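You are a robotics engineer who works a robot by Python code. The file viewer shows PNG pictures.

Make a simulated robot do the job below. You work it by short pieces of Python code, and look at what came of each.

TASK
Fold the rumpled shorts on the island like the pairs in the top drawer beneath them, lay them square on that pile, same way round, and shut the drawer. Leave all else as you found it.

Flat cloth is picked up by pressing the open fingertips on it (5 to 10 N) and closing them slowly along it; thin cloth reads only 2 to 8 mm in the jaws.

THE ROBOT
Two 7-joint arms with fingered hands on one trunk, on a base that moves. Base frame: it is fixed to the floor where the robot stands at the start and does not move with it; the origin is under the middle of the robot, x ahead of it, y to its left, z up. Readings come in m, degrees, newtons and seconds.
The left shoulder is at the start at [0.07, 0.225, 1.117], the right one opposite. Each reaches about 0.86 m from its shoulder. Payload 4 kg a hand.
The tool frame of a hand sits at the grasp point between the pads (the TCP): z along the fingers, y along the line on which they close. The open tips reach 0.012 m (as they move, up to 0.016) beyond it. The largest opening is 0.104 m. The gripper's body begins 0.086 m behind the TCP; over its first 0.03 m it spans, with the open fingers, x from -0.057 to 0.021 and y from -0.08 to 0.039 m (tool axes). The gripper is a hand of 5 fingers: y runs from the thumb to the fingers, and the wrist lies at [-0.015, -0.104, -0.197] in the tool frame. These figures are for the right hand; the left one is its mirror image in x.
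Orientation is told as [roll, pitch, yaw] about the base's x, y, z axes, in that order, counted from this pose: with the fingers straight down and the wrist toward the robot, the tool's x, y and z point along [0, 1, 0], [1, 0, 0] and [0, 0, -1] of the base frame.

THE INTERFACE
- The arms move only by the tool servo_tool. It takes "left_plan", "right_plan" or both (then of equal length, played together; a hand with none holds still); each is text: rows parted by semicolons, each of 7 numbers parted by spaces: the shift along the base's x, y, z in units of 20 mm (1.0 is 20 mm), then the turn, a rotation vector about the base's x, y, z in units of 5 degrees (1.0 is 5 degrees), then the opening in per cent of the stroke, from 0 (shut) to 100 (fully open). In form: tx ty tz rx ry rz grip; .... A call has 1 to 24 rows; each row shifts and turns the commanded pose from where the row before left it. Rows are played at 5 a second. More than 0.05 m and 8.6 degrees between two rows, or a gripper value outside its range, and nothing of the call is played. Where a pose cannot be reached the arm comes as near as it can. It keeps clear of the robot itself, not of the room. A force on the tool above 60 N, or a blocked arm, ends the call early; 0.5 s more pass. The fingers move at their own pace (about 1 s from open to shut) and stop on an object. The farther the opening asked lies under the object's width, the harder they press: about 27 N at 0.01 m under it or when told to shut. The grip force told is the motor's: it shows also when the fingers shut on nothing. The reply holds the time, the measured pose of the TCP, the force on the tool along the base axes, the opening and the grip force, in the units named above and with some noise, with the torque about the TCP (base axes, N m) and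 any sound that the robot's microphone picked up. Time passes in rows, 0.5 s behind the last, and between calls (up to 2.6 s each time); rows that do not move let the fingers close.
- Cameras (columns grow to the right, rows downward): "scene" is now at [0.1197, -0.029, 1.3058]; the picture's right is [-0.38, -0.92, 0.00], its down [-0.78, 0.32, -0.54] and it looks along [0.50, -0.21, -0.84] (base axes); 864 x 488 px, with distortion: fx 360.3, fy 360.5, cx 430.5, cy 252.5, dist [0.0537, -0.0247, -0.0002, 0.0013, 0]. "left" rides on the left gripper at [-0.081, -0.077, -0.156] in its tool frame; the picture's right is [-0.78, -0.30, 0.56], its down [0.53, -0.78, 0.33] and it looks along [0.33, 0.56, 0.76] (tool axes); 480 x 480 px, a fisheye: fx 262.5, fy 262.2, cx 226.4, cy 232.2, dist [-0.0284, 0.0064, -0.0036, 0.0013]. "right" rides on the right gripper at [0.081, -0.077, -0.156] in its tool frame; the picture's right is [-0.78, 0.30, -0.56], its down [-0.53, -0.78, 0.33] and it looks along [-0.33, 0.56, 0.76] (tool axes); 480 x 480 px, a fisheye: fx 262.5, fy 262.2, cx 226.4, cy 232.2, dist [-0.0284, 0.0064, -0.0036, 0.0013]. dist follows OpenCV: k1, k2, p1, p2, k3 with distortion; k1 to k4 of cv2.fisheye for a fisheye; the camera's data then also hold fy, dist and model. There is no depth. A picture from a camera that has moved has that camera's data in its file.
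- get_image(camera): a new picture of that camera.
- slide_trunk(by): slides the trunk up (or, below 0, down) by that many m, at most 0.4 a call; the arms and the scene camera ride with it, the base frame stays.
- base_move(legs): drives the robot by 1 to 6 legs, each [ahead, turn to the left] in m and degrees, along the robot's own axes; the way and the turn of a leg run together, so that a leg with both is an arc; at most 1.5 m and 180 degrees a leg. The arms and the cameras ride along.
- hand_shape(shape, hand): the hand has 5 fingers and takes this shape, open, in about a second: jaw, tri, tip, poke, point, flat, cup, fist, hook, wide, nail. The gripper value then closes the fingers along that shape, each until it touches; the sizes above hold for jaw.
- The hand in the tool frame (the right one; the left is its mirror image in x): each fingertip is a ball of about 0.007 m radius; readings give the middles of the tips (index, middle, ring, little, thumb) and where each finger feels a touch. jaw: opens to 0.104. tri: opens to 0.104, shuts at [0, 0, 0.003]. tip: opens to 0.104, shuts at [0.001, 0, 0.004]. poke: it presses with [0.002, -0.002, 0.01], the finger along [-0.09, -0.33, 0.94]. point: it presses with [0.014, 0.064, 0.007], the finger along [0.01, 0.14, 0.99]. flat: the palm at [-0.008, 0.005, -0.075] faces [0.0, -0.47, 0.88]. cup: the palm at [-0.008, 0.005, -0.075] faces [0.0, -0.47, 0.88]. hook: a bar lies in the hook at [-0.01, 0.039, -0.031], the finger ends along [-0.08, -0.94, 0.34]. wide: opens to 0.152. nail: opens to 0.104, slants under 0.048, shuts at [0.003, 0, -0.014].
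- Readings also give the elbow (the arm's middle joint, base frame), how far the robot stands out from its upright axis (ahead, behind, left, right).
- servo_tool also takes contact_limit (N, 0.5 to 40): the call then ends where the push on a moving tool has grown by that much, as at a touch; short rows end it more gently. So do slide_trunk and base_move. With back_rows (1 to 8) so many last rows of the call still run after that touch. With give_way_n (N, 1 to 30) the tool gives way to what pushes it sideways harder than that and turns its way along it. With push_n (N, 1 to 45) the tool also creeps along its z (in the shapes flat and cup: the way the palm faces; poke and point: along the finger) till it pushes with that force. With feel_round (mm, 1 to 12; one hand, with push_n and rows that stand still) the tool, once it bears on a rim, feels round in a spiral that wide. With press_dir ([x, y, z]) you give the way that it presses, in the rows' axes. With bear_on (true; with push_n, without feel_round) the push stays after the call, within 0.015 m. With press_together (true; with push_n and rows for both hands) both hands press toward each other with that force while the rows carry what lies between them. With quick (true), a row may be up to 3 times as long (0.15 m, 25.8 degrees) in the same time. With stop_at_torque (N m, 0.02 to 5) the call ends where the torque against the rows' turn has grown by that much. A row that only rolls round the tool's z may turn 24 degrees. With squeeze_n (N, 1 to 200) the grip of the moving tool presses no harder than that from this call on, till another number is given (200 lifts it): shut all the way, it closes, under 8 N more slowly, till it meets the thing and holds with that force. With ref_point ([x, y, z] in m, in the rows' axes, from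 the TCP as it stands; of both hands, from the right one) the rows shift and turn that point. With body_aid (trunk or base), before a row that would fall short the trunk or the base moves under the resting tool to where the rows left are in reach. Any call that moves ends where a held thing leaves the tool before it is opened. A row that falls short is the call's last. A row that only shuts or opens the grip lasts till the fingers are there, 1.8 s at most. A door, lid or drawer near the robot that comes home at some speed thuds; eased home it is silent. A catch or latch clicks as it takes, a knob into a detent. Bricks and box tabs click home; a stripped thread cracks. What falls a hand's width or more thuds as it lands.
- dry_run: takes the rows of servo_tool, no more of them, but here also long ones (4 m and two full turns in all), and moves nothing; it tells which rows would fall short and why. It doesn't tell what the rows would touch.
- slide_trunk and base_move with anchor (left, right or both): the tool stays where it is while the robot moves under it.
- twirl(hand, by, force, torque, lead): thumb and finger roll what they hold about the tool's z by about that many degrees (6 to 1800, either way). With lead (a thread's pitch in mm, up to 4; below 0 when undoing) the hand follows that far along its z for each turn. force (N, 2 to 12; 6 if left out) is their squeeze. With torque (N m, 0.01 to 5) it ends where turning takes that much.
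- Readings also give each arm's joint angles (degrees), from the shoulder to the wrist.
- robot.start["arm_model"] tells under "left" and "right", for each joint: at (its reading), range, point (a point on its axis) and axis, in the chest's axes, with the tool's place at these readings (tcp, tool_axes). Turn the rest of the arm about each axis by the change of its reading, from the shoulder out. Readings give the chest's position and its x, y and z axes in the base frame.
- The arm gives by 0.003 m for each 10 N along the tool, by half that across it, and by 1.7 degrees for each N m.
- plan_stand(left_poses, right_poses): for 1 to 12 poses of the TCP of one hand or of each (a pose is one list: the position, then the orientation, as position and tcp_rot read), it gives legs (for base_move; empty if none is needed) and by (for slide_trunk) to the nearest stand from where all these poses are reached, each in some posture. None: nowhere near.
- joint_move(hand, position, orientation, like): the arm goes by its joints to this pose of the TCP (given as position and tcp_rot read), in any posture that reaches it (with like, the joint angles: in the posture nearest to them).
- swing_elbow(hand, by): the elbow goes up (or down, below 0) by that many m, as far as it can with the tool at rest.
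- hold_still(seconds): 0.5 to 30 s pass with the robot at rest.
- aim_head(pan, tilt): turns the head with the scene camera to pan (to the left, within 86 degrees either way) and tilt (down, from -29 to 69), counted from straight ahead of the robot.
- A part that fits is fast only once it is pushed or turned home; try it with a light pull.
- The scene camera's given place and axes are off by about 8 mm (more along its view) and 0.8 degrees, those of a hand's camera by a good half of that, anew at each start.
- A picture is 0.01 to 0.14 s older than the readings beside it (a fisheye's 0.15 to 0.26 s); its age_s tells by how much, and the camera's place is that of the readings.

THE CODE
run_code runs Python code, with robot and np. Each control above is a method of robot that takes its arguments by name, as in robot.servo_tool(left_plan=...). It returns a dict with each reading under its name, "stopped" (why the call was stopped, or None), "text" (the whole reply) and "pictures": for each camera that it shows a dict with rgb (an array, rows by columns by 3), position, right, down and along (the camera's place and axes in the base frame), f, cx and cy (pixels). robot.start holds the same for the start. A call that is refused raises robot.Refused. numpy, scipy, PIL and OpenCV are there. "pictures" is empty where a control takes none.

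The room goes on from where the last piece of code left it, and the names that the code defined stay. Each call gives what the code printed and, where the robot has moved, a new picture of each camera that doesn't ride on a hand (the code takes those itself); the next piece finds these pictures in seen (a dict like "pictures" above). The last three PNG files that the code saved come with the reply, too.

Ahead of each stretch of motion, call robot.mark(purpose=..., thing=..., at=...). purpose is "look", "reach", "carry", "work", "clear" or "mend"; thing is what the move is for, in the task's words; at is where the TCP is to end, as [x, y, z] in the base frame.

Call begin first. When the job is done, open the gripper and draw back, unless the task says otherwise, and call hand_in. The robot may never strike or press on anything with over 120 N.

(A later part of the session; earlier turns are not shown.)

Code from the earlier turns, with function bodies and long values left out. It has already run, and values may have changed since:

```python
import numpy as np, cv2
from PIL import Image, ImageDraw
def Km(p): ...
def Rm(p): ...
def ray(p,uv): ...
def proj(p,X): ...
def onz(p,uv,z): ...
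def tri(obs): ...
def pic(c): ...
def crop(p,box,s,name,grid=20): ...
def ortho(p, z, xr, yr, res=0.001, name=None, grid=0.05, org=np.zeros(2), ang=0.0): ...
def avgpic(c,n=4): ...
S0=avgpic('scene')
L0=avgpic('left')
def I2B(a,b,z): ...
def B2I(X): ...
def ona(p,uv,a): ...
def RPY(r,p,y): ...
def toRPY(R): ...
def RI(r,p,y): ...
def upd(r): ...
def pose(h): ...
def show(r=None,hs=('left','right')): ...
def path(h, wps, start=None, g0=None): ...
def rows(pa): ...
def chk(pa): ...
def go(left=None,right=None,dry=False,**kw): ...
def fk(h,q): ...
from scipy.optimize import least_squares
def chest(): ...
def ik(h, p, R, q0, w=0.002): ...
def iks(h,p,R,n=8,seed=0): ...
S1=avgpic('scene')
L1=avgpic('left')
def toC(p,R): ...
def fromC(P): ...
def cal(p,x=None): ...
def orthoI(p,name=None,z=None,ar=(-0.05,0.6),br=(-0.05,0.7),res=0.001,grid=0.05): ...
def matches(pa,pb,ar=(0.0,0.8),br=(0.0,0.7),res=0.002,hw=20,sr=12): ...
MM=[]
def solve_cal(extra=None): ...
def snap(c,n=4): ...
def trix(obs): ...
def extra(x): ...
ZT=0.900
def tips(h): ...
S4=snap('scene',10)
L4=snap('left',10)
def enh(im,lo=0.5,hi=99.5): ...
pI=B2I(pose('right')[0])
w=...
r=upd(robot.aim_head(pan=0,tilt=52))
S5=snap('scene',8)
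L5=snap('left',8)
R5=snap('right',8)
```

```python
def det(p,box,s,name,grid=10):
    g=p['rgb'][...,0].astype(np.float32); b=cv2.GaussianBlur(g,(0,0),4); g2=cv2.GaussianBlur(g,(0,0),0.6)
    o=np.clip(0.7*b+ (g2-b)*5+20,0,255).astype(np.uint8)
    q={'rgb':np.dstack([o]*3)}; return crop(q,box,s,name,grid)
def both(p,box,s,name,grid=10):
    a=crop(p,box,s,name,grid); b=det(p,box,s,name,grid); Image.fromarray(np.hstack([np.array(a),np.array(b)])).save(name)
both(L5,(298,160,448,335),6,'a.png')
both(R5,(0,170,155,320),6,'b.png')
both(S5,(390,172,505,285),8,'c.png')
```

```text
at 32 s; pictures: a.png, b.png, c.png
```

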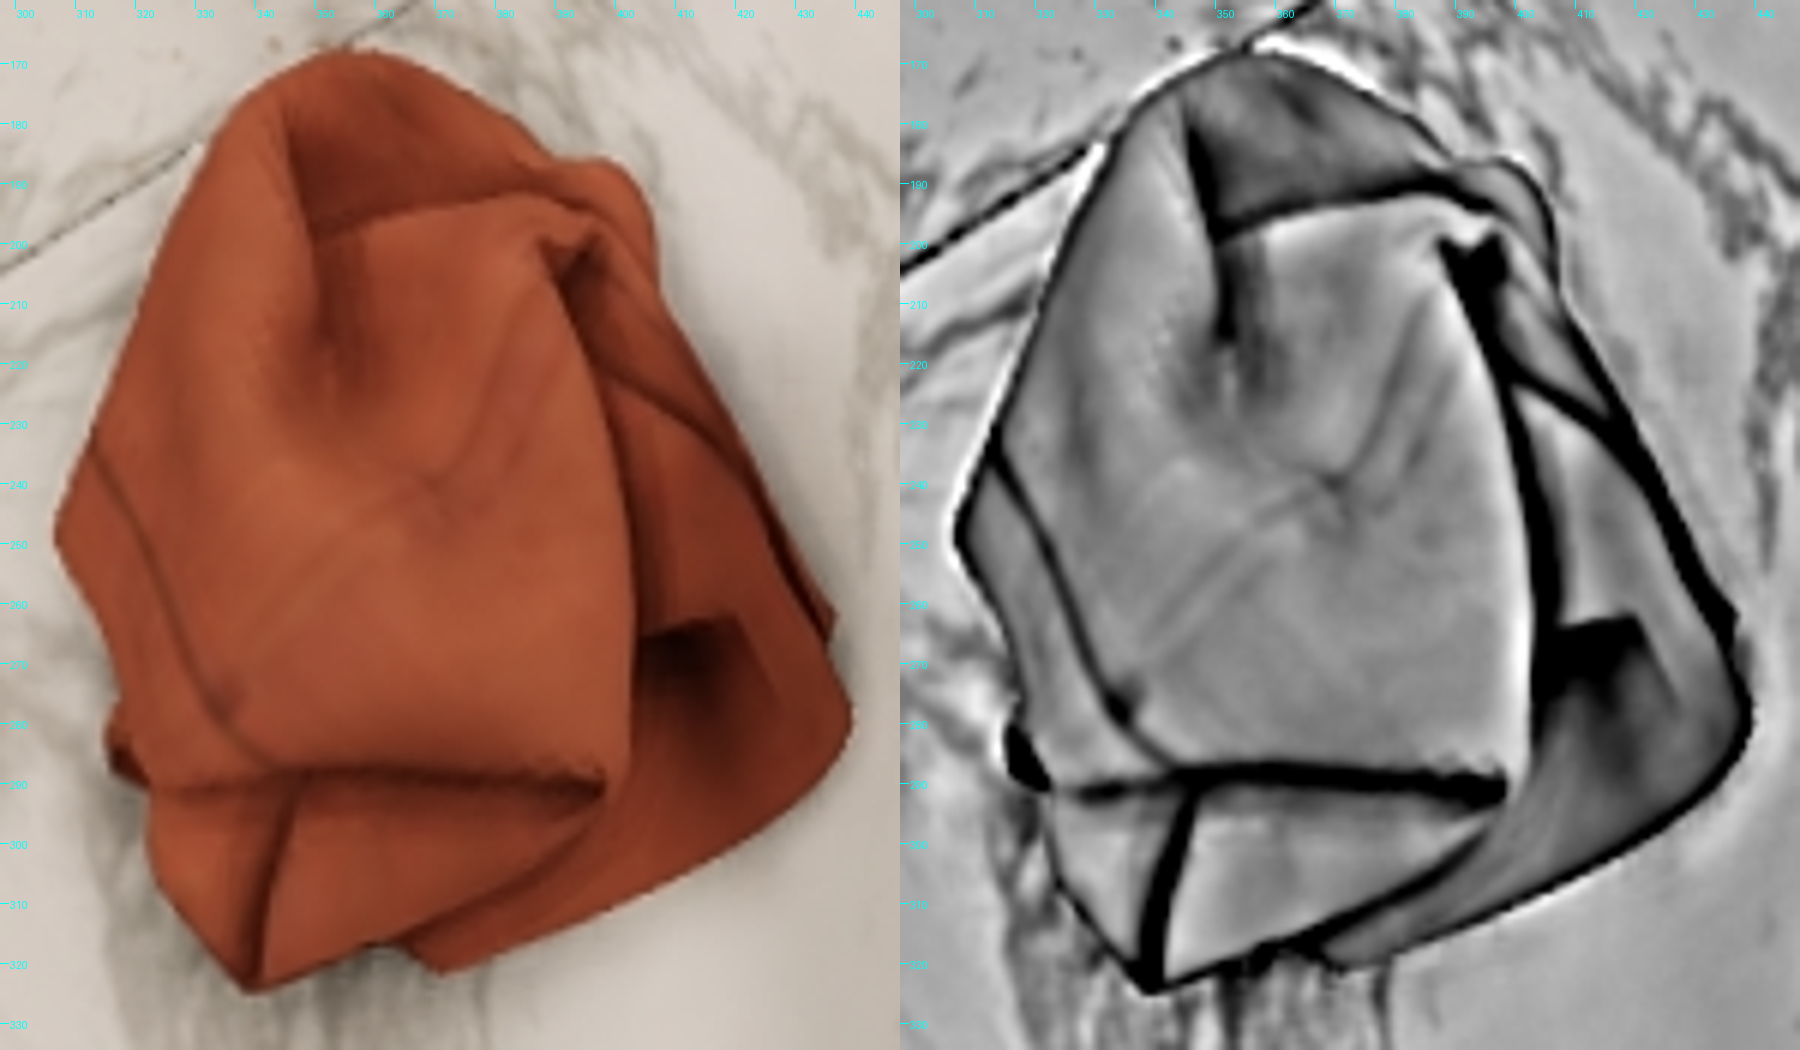

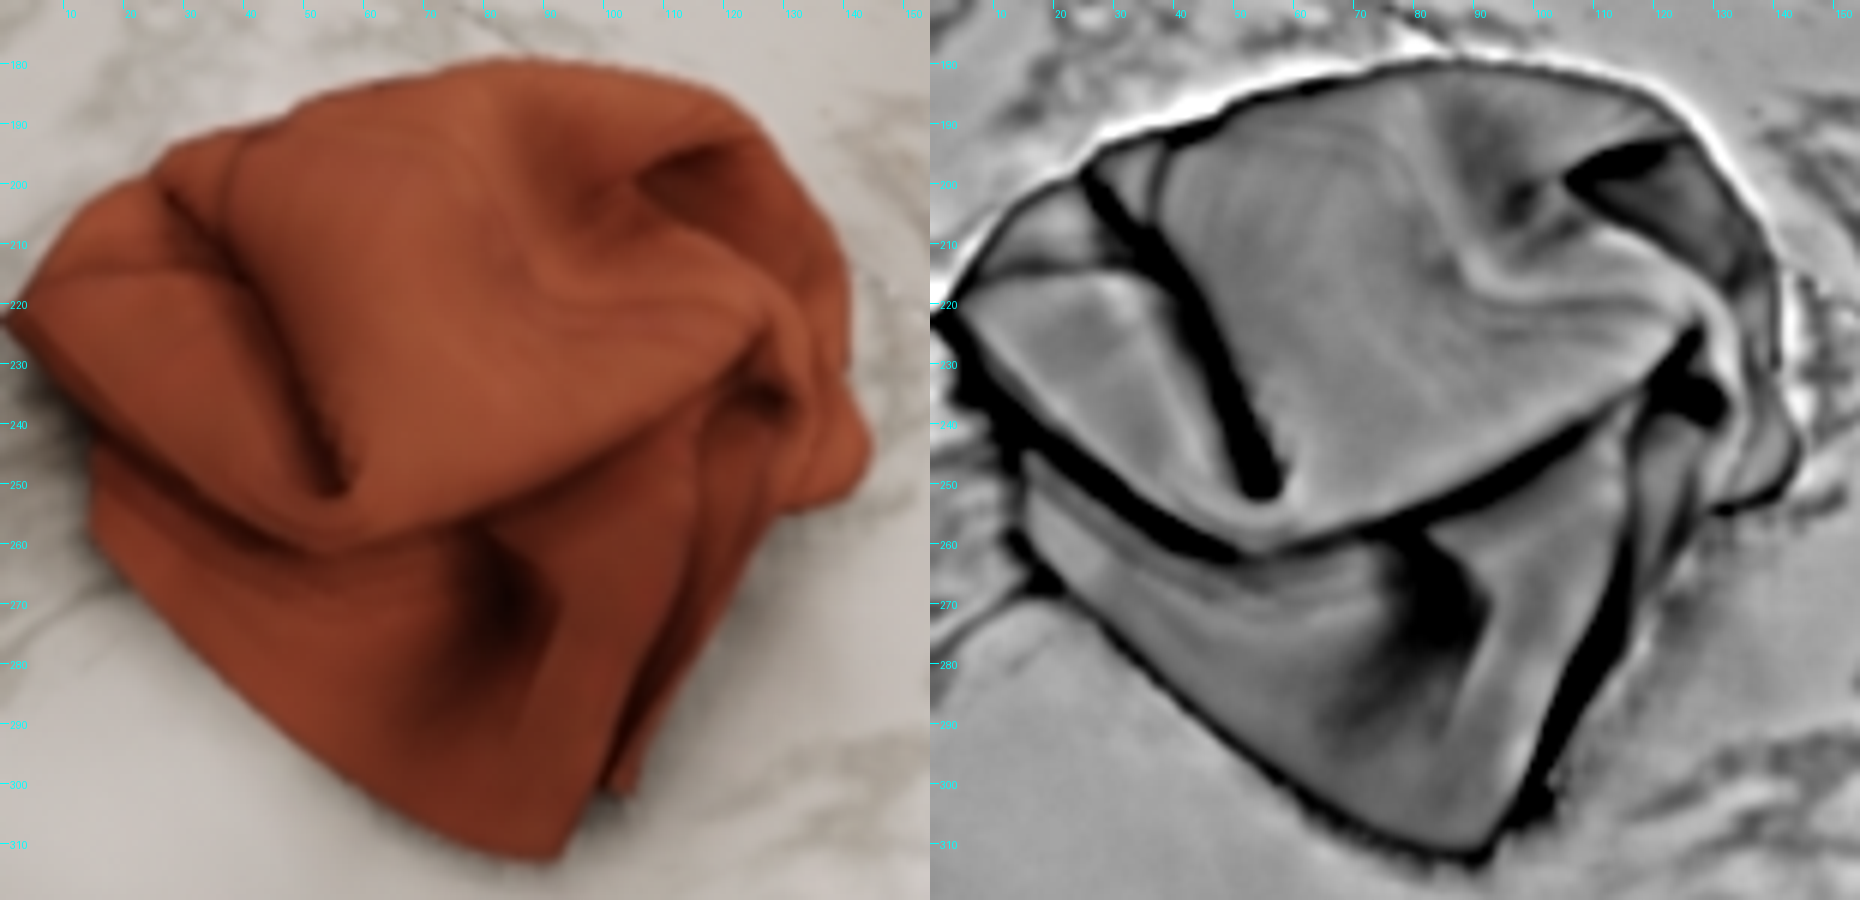

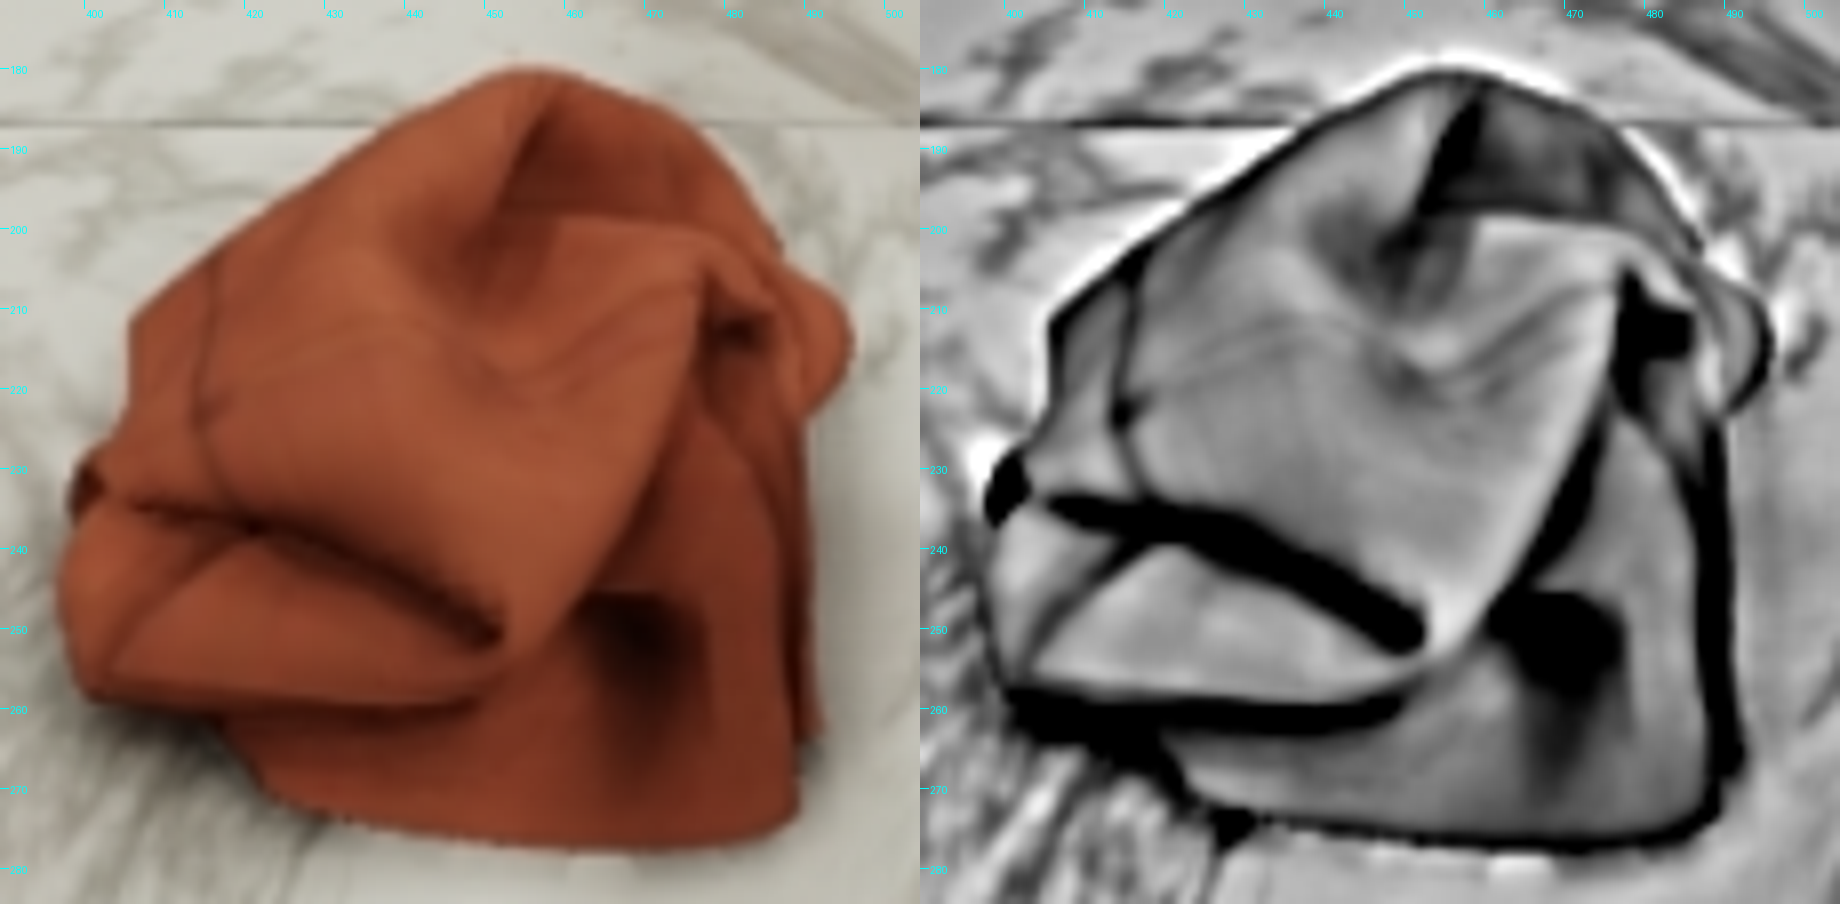

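```python
for pa,pb in [(S5,L5),(S5,R5),(L5,R5),(S5,S1),(L5,L1),(R5,S0)]:
    m=matches(cal(pa),cal(pb)); 
    if len(m):
        d=B2I(onz(cal(pa),m[:,:2],ZT))-B2I(onz(cal(pb),m[:,2:],ZT)); print(len(m),d.mean(0),d.std(0))
        if pb is L5 or pb is R5: MM.append((pa,pb,m))
feat={'C':[(L5,(335,278)),(S5,(415,223)),(L0,(423,118))],
'Fedge':[(L5,(307,249)),(S5,(406,211)),(L0,(376,108))],
'Fline':[(L5,(313,233)),(S5,(416,203)),(L0,(386,88))],
'N':[(L5,(339,324)),(S5,(401,258)),(R5,(1,222)),(L0,(426,194))],
'crease_line':[(L5,(346,290)),(S5,(421,238)),(R5,(38,215))],
'crease_end':[(L5,(398,291)),(S5,(452,251)),(R5,(56,251))],
'K':[(L5,(389,200)),(S5,(477,205)),(R5,(126,223))],
'loop':[(L5,(317,284)),(S5,(400,232)),(L0,(394,145))],
'nearR':[(L5,(439,280)),(S5,(488,273)),(R5,(91,312))],
'nearR2':[(L5,(436,263)),(S5,(492,263)),(R5,(104,301))],
'nearL':[(L5,(371,321)),(S5,(423,271)),(R5,(15,259))],
'top':[(L5,(345,175)),(S5,(458,183)),(R5,(124,191))]}
for k,o in feat.items():
    X,e=tri([(cal(p),uv) for p,uv in o]); print(k,B2I(X),np.abs(e).max())
orthoI(cal(L5),'a.png',0.93,(0.1,0.5),(0.1,0.45),0.0005)
crop(L0,(360,30,480,220),6,'b.png',10); both(L0,(360,30,480,220),6,'b.png',10)
```

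```text
92 [0.0026 0.0026 0.    ] [0.0011 0.0008 0.    ]
97 [-0.0002 -0.0007  0.    ] [0.0011 0.0006 0.    ]
103 [-0.0024 -0.0034 -0.    ] [0.0009 0.0007 0.    ]
88 [ 0.0033  0.0016 -0.    ] [0.0006 0.0006 0.    ]
118 [ 0.0011 -0.0006 -0.    ] [0.0015 0.0009 0.    ]
90 [ 0.0026  0.0023 -0.    ] [0.0012 0.0007 0.    ]
C [0.2445 0.3317 0.9635] 1.0
Fedge [0.323  0.3547 0.9139] 0.9
Fline [0.3335 0.3319 0.9297] 1.0
N [0.1883 0.358  0.9288] 2.3
crease_line [0.2269 0.3227 0.941 ] 1.7
crease_end [0.1841 0.2642 0.9567] 0.9
K [0.2979 0.2091 0.957 ] 2.1
loop [0.2597 0.3636 0.9192] 2.2
nearR [0.1656 0.1956 0.9131] 0.6
nearR2 [0.1894 0.1862 0.9127] 0.5
nearL [0.1703 0.3154 0.9114] 1.2
top [0.3773 0.2416 0.9473] 3.4
at 32 s; pictures: a.png, b.png
```

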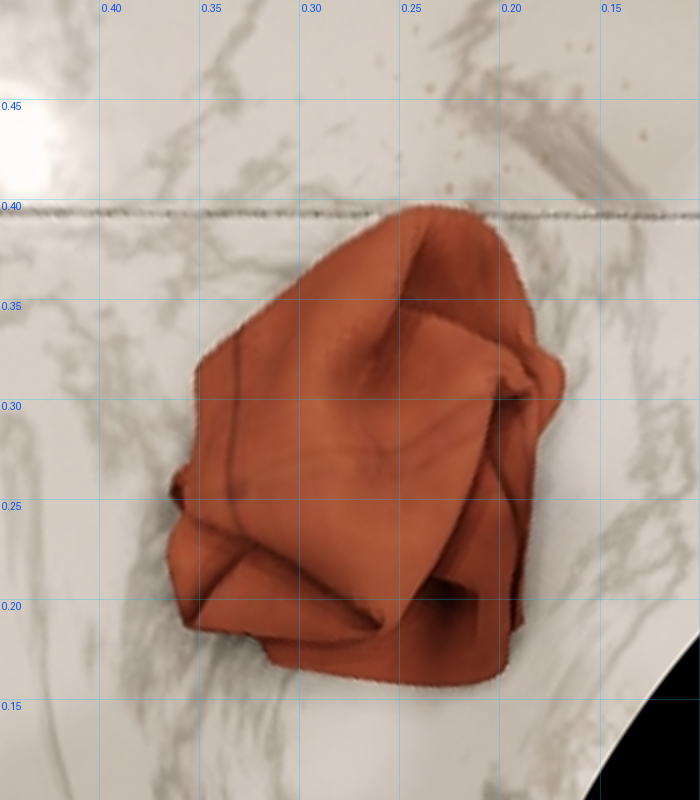

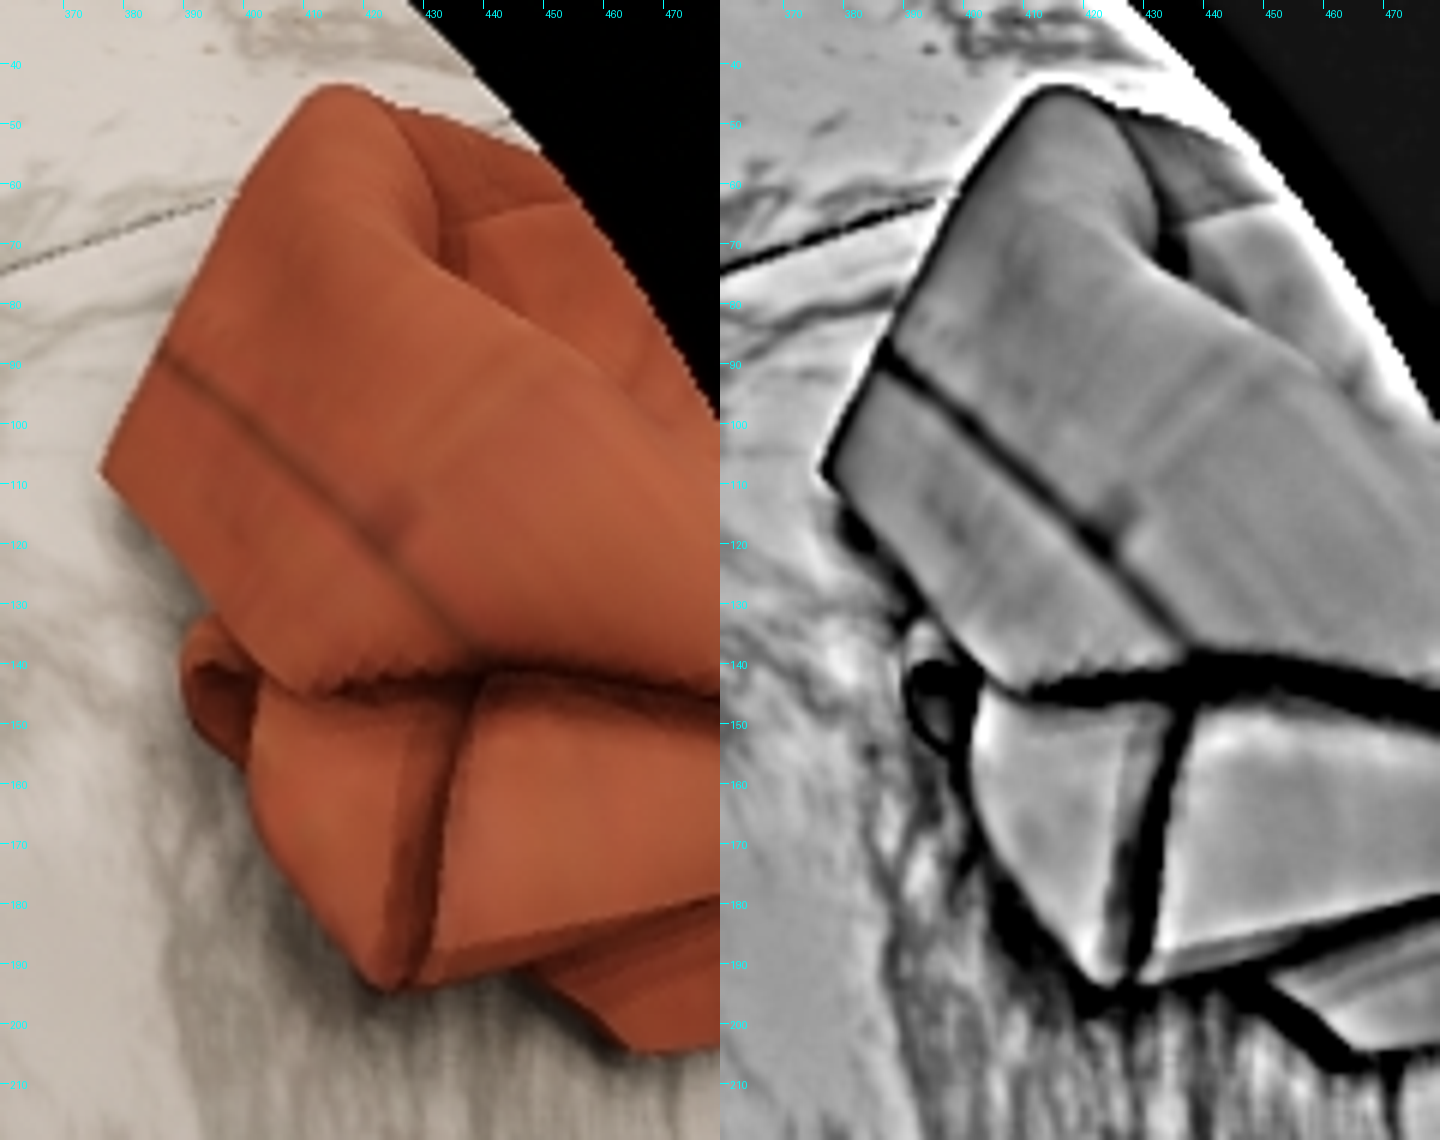

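```python
def fitcirc(obs,x0):
    def f(x):
        return np.concatenate([np.linalg.norm(B2I(onz(cal(p),uv,x[2]))[:,:2]-x[:2],axis=1)-x[3] for p,uv in obs])
    s=least_squares(f,x0); return s.x,np.abs(s.fun).max()
print('disc',fitcirc([(L5,[(192,400),(186,370),(170,345),(188,430),(170,454),(145,450),(125,435)]),(S0,[(178,105),(160,135),(130,158),(102,169)]),(L0,[(140,168),(160,175),(100,376),(125,372),(105,187)])],[0.25,0.75,1.0,0.15]))
print('crown',fitcirc([(L5,[(141,400),(135,372),(113,353),(92,380),(100,412),(125,428)]),(S5,[(175,176),(140,183),(115,208),(120,228),(140,240)])],[0.25,0.75,1.1,0.07]))
print('base',B2I(onz(cal(S5),[(287,226),(264,303)],0.91)))
def curve3(pa,ca,pb,cb,zs=np.arange(0.9,0.99,0.0005)):
    cb=np.array(cb,float); cb=np.vstack([np.linspace(cb[i],cb[i+1],30) for i in range(len(cb)-1)])
    for uv in ca:
        X=np.vstack([onz(cal(pa),[uv],z) for z in zs]); d=np.linalg.norm(proj(cal(pb),X)[:,None]-cb[None],axis=2).min(1); i=d.argmin(); print(uv,B2I(X[i]),d[i].round(1))
curve3(L5,[(307,249),(311,257),(315,265),(317,275),(320,285)],L0,[(376,108),(385,119),(395,131),(403,141),(410,145)])
print('line');curve3(L5,[(313,233),(320,247),(325,260),(331,274),(340,285)],L0,[(386,88),(400,99),(412,111),(424,123),(437,138)])
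for R in (RI(0,-25,-90),RI(0,-25,-70),RI(0,-20,-55)):
    for q,m,e in iks('left',*toC(I2B(0.30,0.343,0.925),R)): print(toRPY(R).round(),q.round(),round(m),B2I(fromC(fk('left',q)[2][[3,5]])).round(2).tolist())
```

```text
disc (array([0.1926, 0.7127, 1.0053, 0.133 ]), np.float64(0.006116479010293191))
crown (array([503.4241, 619.6906,   1.3397, 798.1098]), np.float64(0.022356144948162182))
base [[0.2861 0.5996 0.91  ]
 [0.1058 0.5961 0.91  ]]
(307, 249) [0.3241 0.354  0.91  ] 0.2
(311, 257) [0.3074 0.3538 0.9125] 0.1
(315, 265) [0.2908 0.3534 0.916 ] 0.1
(317, 275) [0.2713 0.3559 0.9275] 0.2
(320, 285) [0.2531 0.3573 0.9355] 0.1
line
(313, 233) [0.3349 0.3307 0.928 ] 0.1
(320, 247) [0.3038 0.3308 0.939 ] 0.1
(325, 260) [0.2787 0.3325 0.9485] 0.1
(331, 274) [0.2538 0.3334 0.956 ] 0.1
(340, 285) [0.2339 0.3292 0.9545] 0.1
[   0.  -25. -105.] [  81.    8. -138.   27. -158.  -68. -112.] 6 [[0.04, 0.56, 1.2], [0.31, 0.52, 1.06]]
[   0.  -25. -105.] [ 67.  12. -74.  27. -45.  71.  83.] 25 [[0.02, 0.58, 1.15], [0.32, 0.52, 1.06]]
[   0.  -25. -105.] [ 61.   8. -39.  27. 100. -78. -93.] 25 [[0.01, 0.56, 1.12], [0.31, 0.52, 1.06]]
[  0. -25. -85.] [ 63.  27. -78.  60. -50.  38. 106.] 50 [[-0.01, 0.66, 1.13], [0.25, 0.52, 1.06]]
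[  0. -25. -85.] [  89.   20. -135.   60. -147.  -34. -119.] 12 [[0.03, 0.63, 1.25], [0.25, 0.52, 1.06]]
[  0. -25. -85.] [ 47.  18. -39.  60.  91. -56. -65.] 41 [[-0.04, 0.62, 1.06], [0.25, 0.52, 1.06]]
[  0. -20. -70.] [  84.   28. -117.   74.  -21.    9.  110.] 30 [[0.01, 0.67, 1.23], [0.22, 0.49, 1.07]]
[  0. -20. -70.] [  92.   23. -132.   74. -135.  -11. -126.] 15 [[0.03, 0.64, 1.26], [0.22, 0.49, 1.07]]
[  0. -20. -70.] [ 47.  24. -51.  74.  75. -42. -32.] 47 [[-0.05, 0.65, 1.07], [0.22, 0.49, 1.07]]
[  0. -20. -70.] [ 37.  12. -26.  74.  60. -57. -40.] 35 [[-0.07, 0.59, 1.02], [0.22, 0.49, 1.07]]
at 32 s; pictures: none, as the robot has not moved
```

```python
RF=RI(0,-5,-75)
robot.mark(purpose='reach',thing='shorts (waistband corner)',at=[float(v) for v in I2B(0.30,0.341,0.915)])
w=[(7,I2B(0.28,0.355,1.06),RI(0,-4,-45),70),(5,I2B(0.30,0.343,0.975),RF,50)]
r=go(left=w,dry=True)
if 'fall short' not in r['text']:
    r=go(left=w)
    L6=snap('left');R6=snap('right')
    both(L6,(120,140,400,420),3,'a.png',20); crop(R6,(0,0,480,480),2,'b.png',40)
    print(B2I(tips('left')))
```

```text
{'left': (12, np.float64(0.0181), np.float64(6.5))}
every row is in reach
left fingertips at the last pose, as now bent (base frame): [[0.684, -0.206, 0.978], [0.701, -0.207, 0.977], [0.718, -0.207, 0.981], [0.733, -0.203, 1.0], [0.69, -0.089, 0.968]]
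stopped: None
left I [0.299 0.343 0.975] rpyI [  0.   -4.8 -75. ] F [-0.1, 0.1, 0.2] gap 0.0513 gf 0.1 elbI [0.001 0.579 1.107] q [57.6, 11.2, -38.1, 58.3, 70.2, -76.1, -50.2]
right I [0.1351 0.1221 1.0799] rpyI [  1.3 -24.9  -0.7] F [1.1, 0.9, 0.1] gap 0.0757 gf 0.1 elbI [-0.158 -0.111  1.026] q [22.7, 36.6, -27.6, 142.3, 6.9, -90.9, 45.6]
base I [-0.3493  0.3031] -14.7 chest z 1.2661 t 34.7
[[0.3018 0.3107 0.9747]
 [0.3185 0.3131 0.9745]
 [0.334  0.3172 0.9775]
 [0.3504 0.3205 0.9894]
 [0.2902 0.3741 0.9702]]
at 35 s; pictures: scene, a.png, b.png
```

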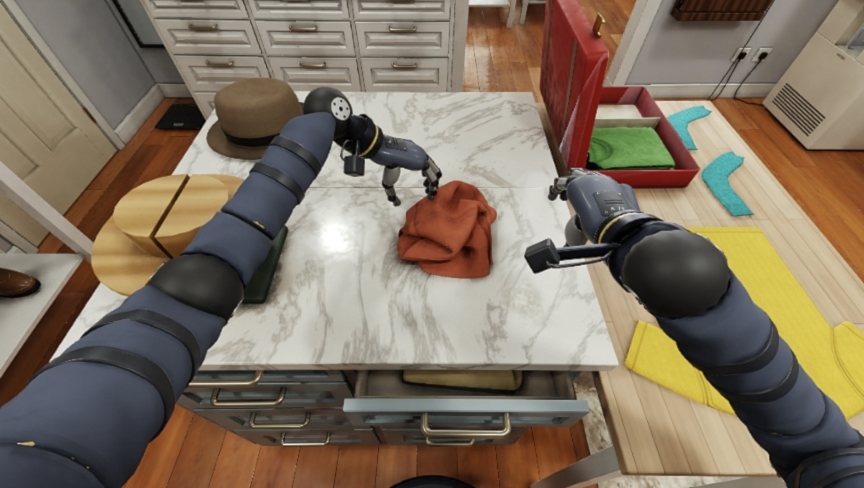

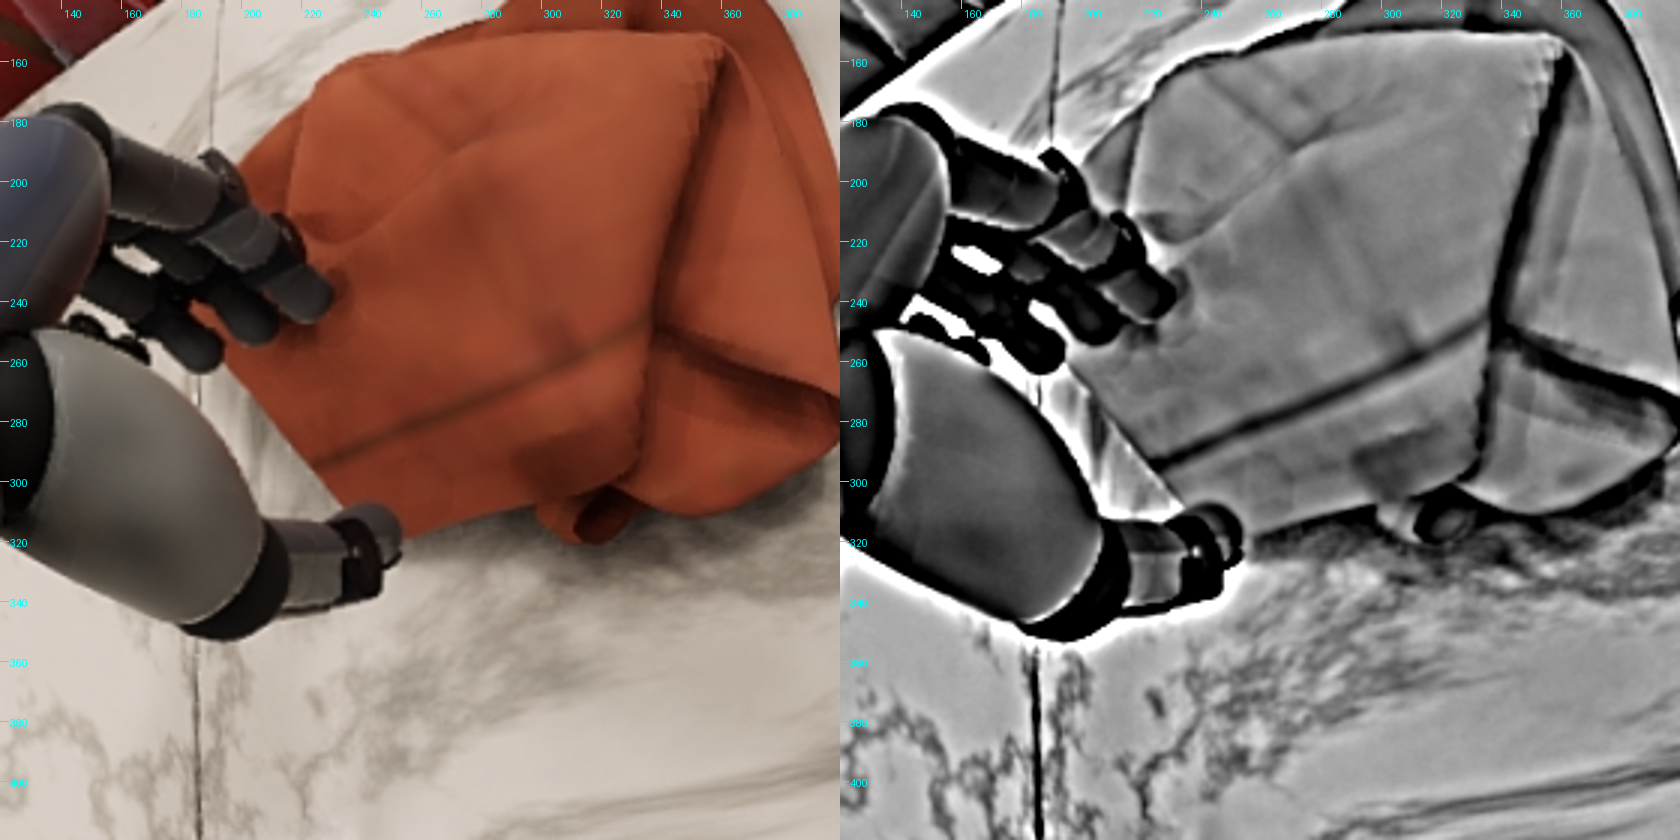

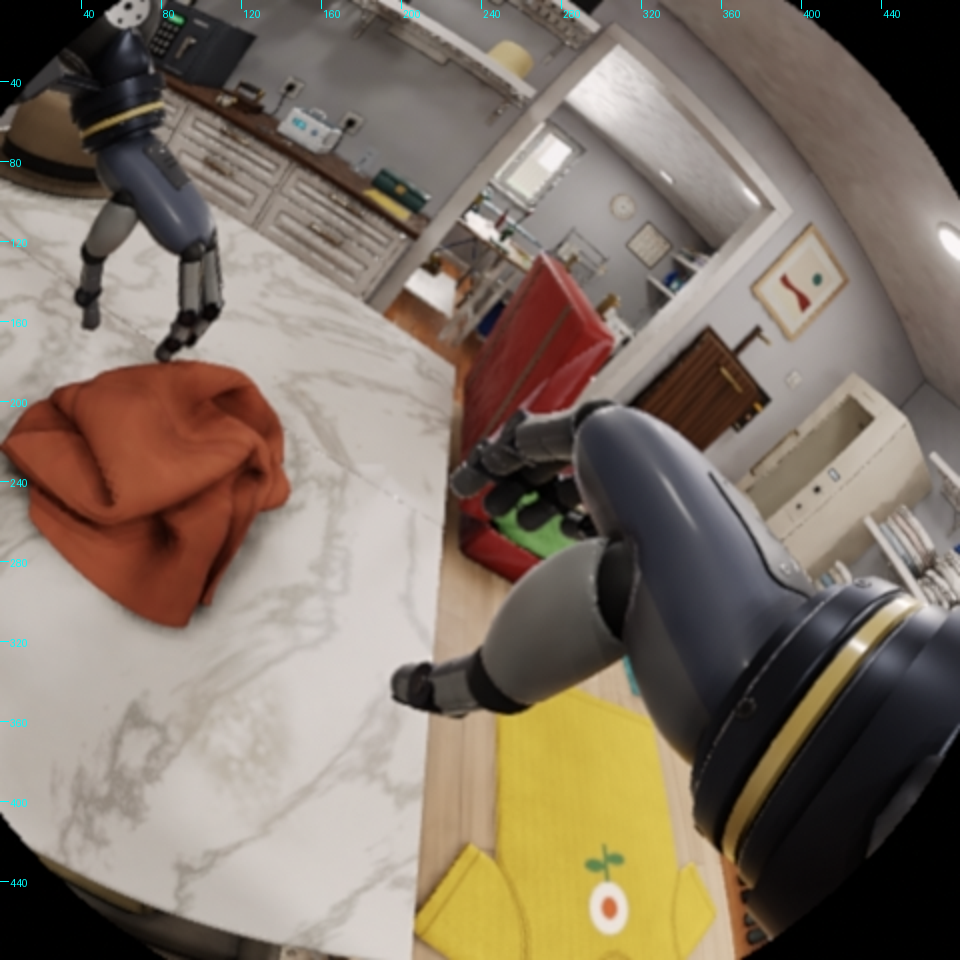

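```python
r=go(left=[(3,I2B(0.30,0.342,0.935),RF,50)])
r=go(left=[(6,I2B(0.30,0.342,0.903),RF,50)],contact_limit=5)
print(r.get('left_touch')); print(B2I(tips('left')))
L7=snap('left'); crop(L7,(120,140,400,420),4,'a.png',20)
```

```text
stopped: None
left I [0.3017 0.3413 0.9354] rpyI [  0.   -4.8 -74.9] F [-0.4, 0.4, -0.7] gap 0.0519 gf 0.1 elbI [-0.005  0.573  1.096] q [55.4, 9.9, -38.3, 54.1, 69.7, -72.5, -54.4]
right I [0.1348 0.1224 1.0801] rpyI [  1.3 -24.9  -0.7] F [0.2, 0.1, 0.4] gap 0.0757 gf 0.1 elbI [-0.158 -0.111  1.026] q [22.7, 36.6, -27.6, 142.3, 6.9, -90.9, 45.6]
base I [-0.3493  0.3031] -14.7 chest z 1.2661 t 35.8
stopped: stopped in row 6 (left hand): the force on the tool changed by as much as was asked; the commanded pose now lies on the row's line, as far along as the tool got
left I [0.2995 0.3415 0.914 ] rpyI [ -0.2  -5.4 -74.9] F [-0.3, -0.3, 1.7] gap 0.0521 gf 0.1 elbI [-0.009  0.571  1.088] q [53.9, 9.3, -37.9, 52.2, 69.9, -70.8, -57.0]
right I [0.1345 0.1224 1.0801] rpyI [  1.3 -24.9  -0.7] F [0.7, -0.4, -1.0] gap 0.0757 gf 0.0 elbI [-0.161 -0.113  1.025] q [22.7, 36.6, -27.6, 142.3, 6.9, -90.9, 45.6]
base I [-0.3493  0.3031] -14.7 chest z 1.266 t 37.6
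None
[[0.3016 0.308  0.9131]
 [0.3192 0.3117 0.913 ]
 [0.3345 0.3158 0.9168]
 [0.3509 0.3192 0.9286]
 [0.2908 0.3742 0.9072]]
at 38 s; pictures: scene, a.png
```

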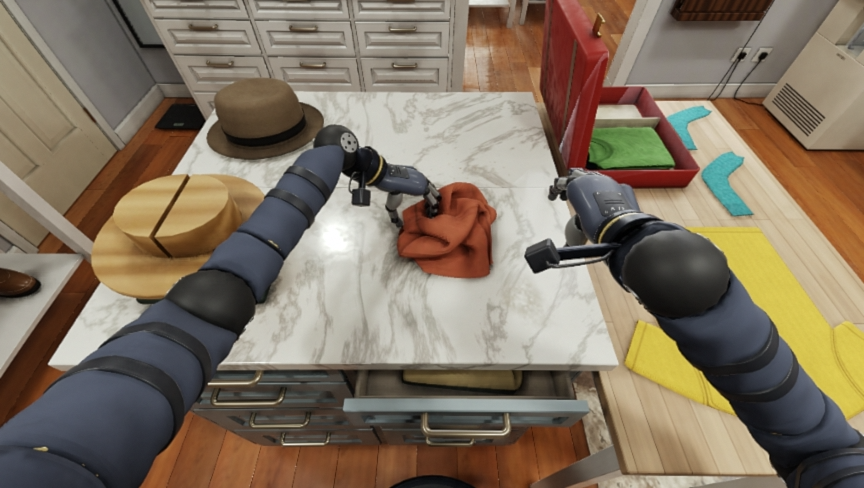

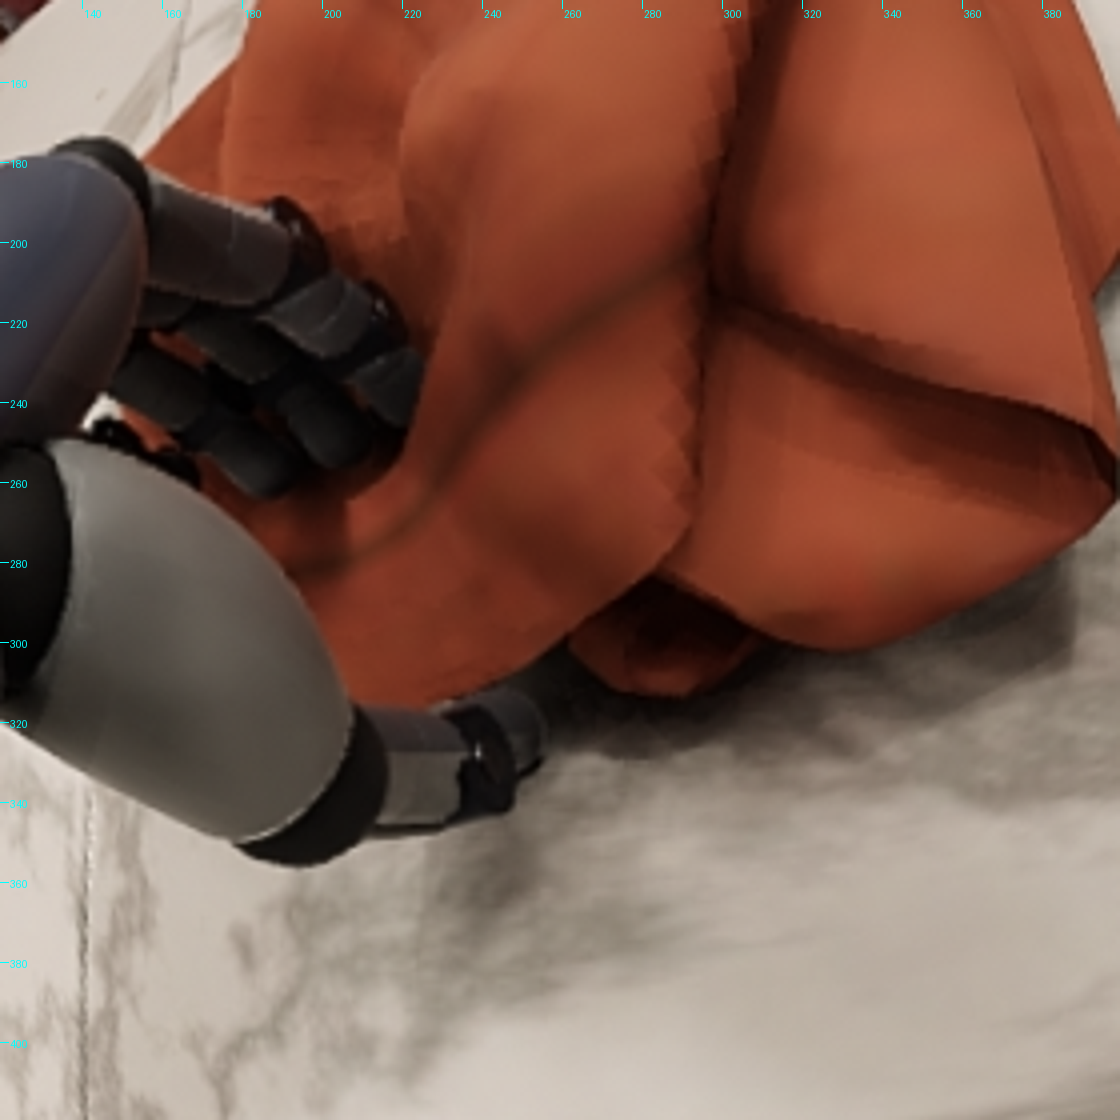

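```python
r=go(left=[(8,None,None,0),(3,None,None,0)],push_n=4)
print(r.get('left_touch'), r['left_fingertips']); print(B2I(tips('left')))
L7=snap('left'); crop(L7,(120,140,400,420),4,'a.png',20)
```

```text
stopped: None
left I [0.3008 0.3405 0.9136] rpyI [ -0.1  -5.6 -75.1] F [0.6, -1.3, 6.0] gap 0.0095 gf 27.3 elbI [-0.007  0.569  1.086] q [53.9, 9.2, -37.8, 51.8, 70.0, -70.5, -57.5]
right I [0.1353 0.1208 1.08  ] rpyI [  1.4 -24.9  -0.7] F [-0.4, -0.7, 0.3] gap 0.0757 gf 0.0 elbI [-0.161 -0.11   1.026] q [22.7, 36.6, -27.6, 142.3, 6.9, -90.9, 45.6]
base I [-0.3493  0.3031] -14.7 chest z 1.2668 t 42.1
None [[-0.0071, 0.0141, 0.0038], [0.011, 0.0116, 0.0033], [0.0273, 0.0072, 0.0006], [0.043, 0.0109, -0.0119], [-0.0034, -0.001, -0.001]]
[[0.2977 0.3247 0.9112]
 [0.3145 0.3318 0.9114]
 [0.3291 0.3405 0.9137]
 [0.3449 0.3422 0.9264]
 [0.2973 0.3406 0.9145]]
at 42 s; pictures: scene, a.png
```

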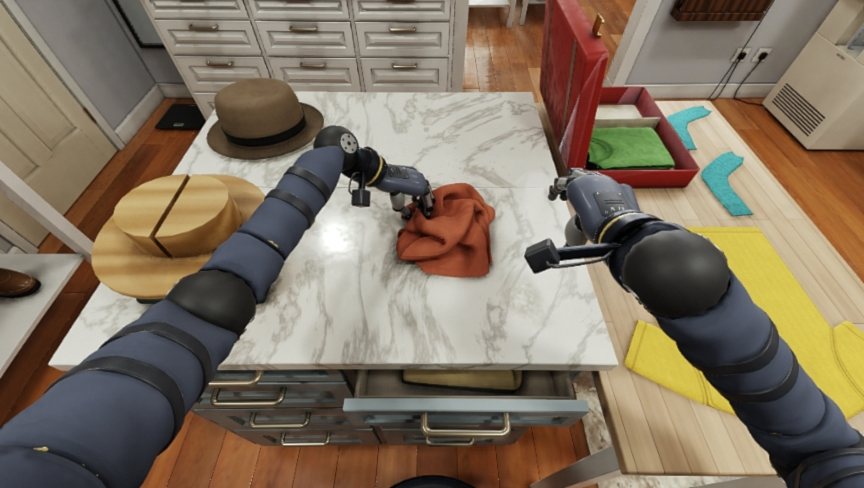

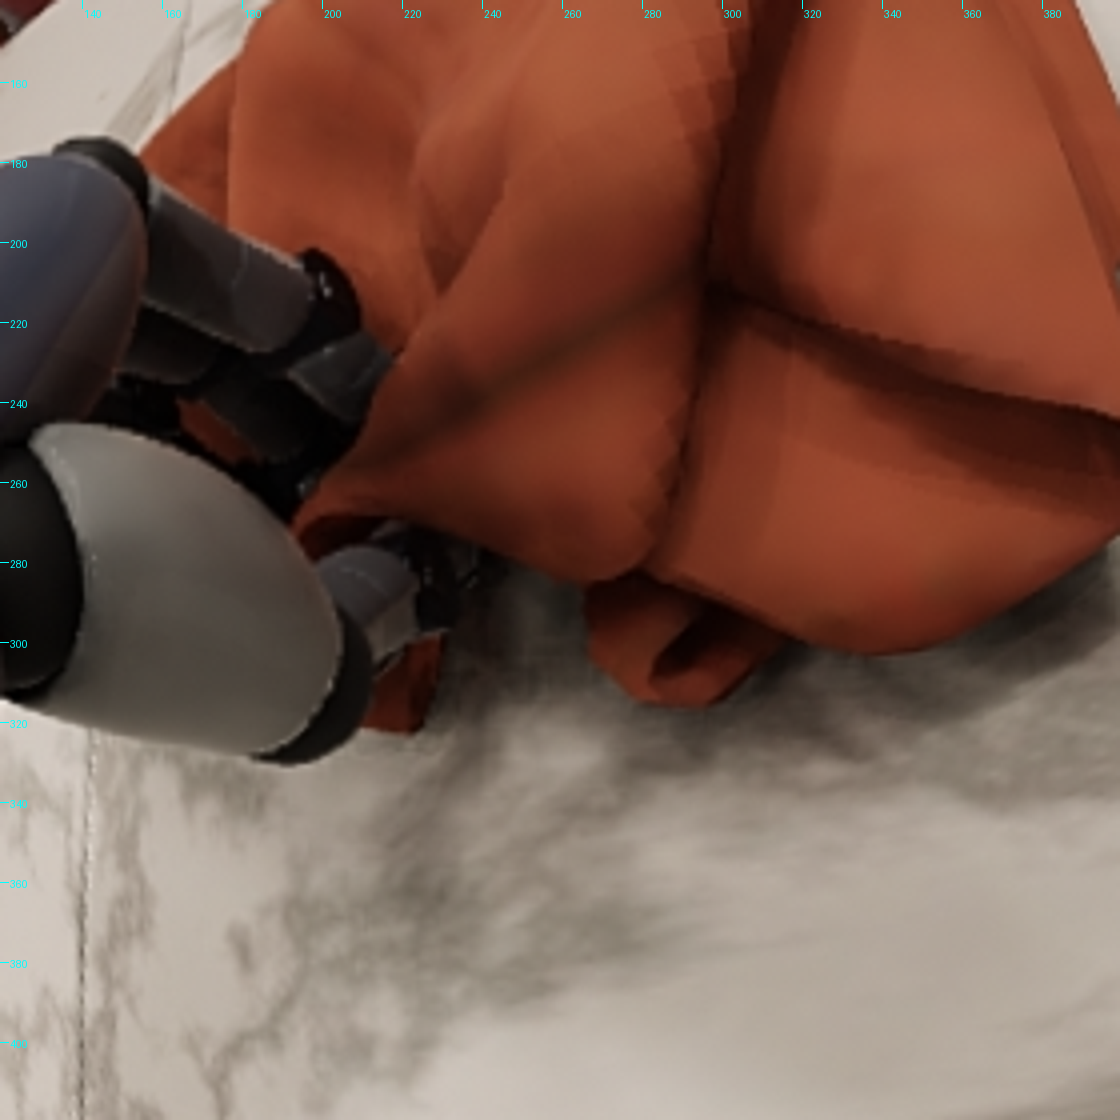

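```python
robot.mark(purpose='work',thing='shorts (lift by the waistband to shake out)',at=[float(v) for v in I2B(0.27,0.39,1.33)])
w=[(4,I2B(0.30,0.342,0.96),RI(0,-7,-72),0),(9,I2B(0.285,0.37,1.19),RI(0,-25,-40),0),(8,I2B(0.27,0.39,1.33),RI(0,-40,-15),0)]
r=go(left=w,dry=True)
if 'fall short' not in r['text']:
    r=go(left=w)
    L8=snap('left');R8=snap('right');S8=snap('scene')
    Image.fromarray(np.hstack([L8['rgb'],R8['rgb']])).resize((1920,960),Image.BICUBIC).save('a.png')
    both(S8,(300,0,560,300),3,'b.png',20)
```

```text
{'left': (21, np.float64(0.0297), np.float64(4.1))}
every row is in reach
left fingertips at the last pose, as now bent (base frame): [[0.68, -0.106, 1.334], [0.687, -0.088, 1.333], [0.691, -0.073, 1.332], [0.693, -0.056, 1.344], [0.669, -0.095, 1.328]]
stopped: None
left I [0.2682 0.3898 1.3277] rpyI [  0.2 -40.  -15.1] F [0.0, -0.9, -1.7] gap 0.0033 gf 26.7 elbI [0.016 0.617 1.15 ] q [65.4, 17.0, -27.3, 112.5, 22.2, -86.9, 27.7]
right I [0.1351 0.1206 1.0805] rpyI [  1.3 -24.9  -0.7] F [0.1, -0.2, 0.0] gap 0.0757 gf 0.1 elbI [-0.161 -0.11   1.026] q [22.7, 36.6, -27.6, 142.3, 6.9, -90.9, 45.6]
base I [-0.3493  0.3031] -14.7 chest z 1.2678 t 46.8
at 50 s; pictures: scene, a.png, b.png
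```

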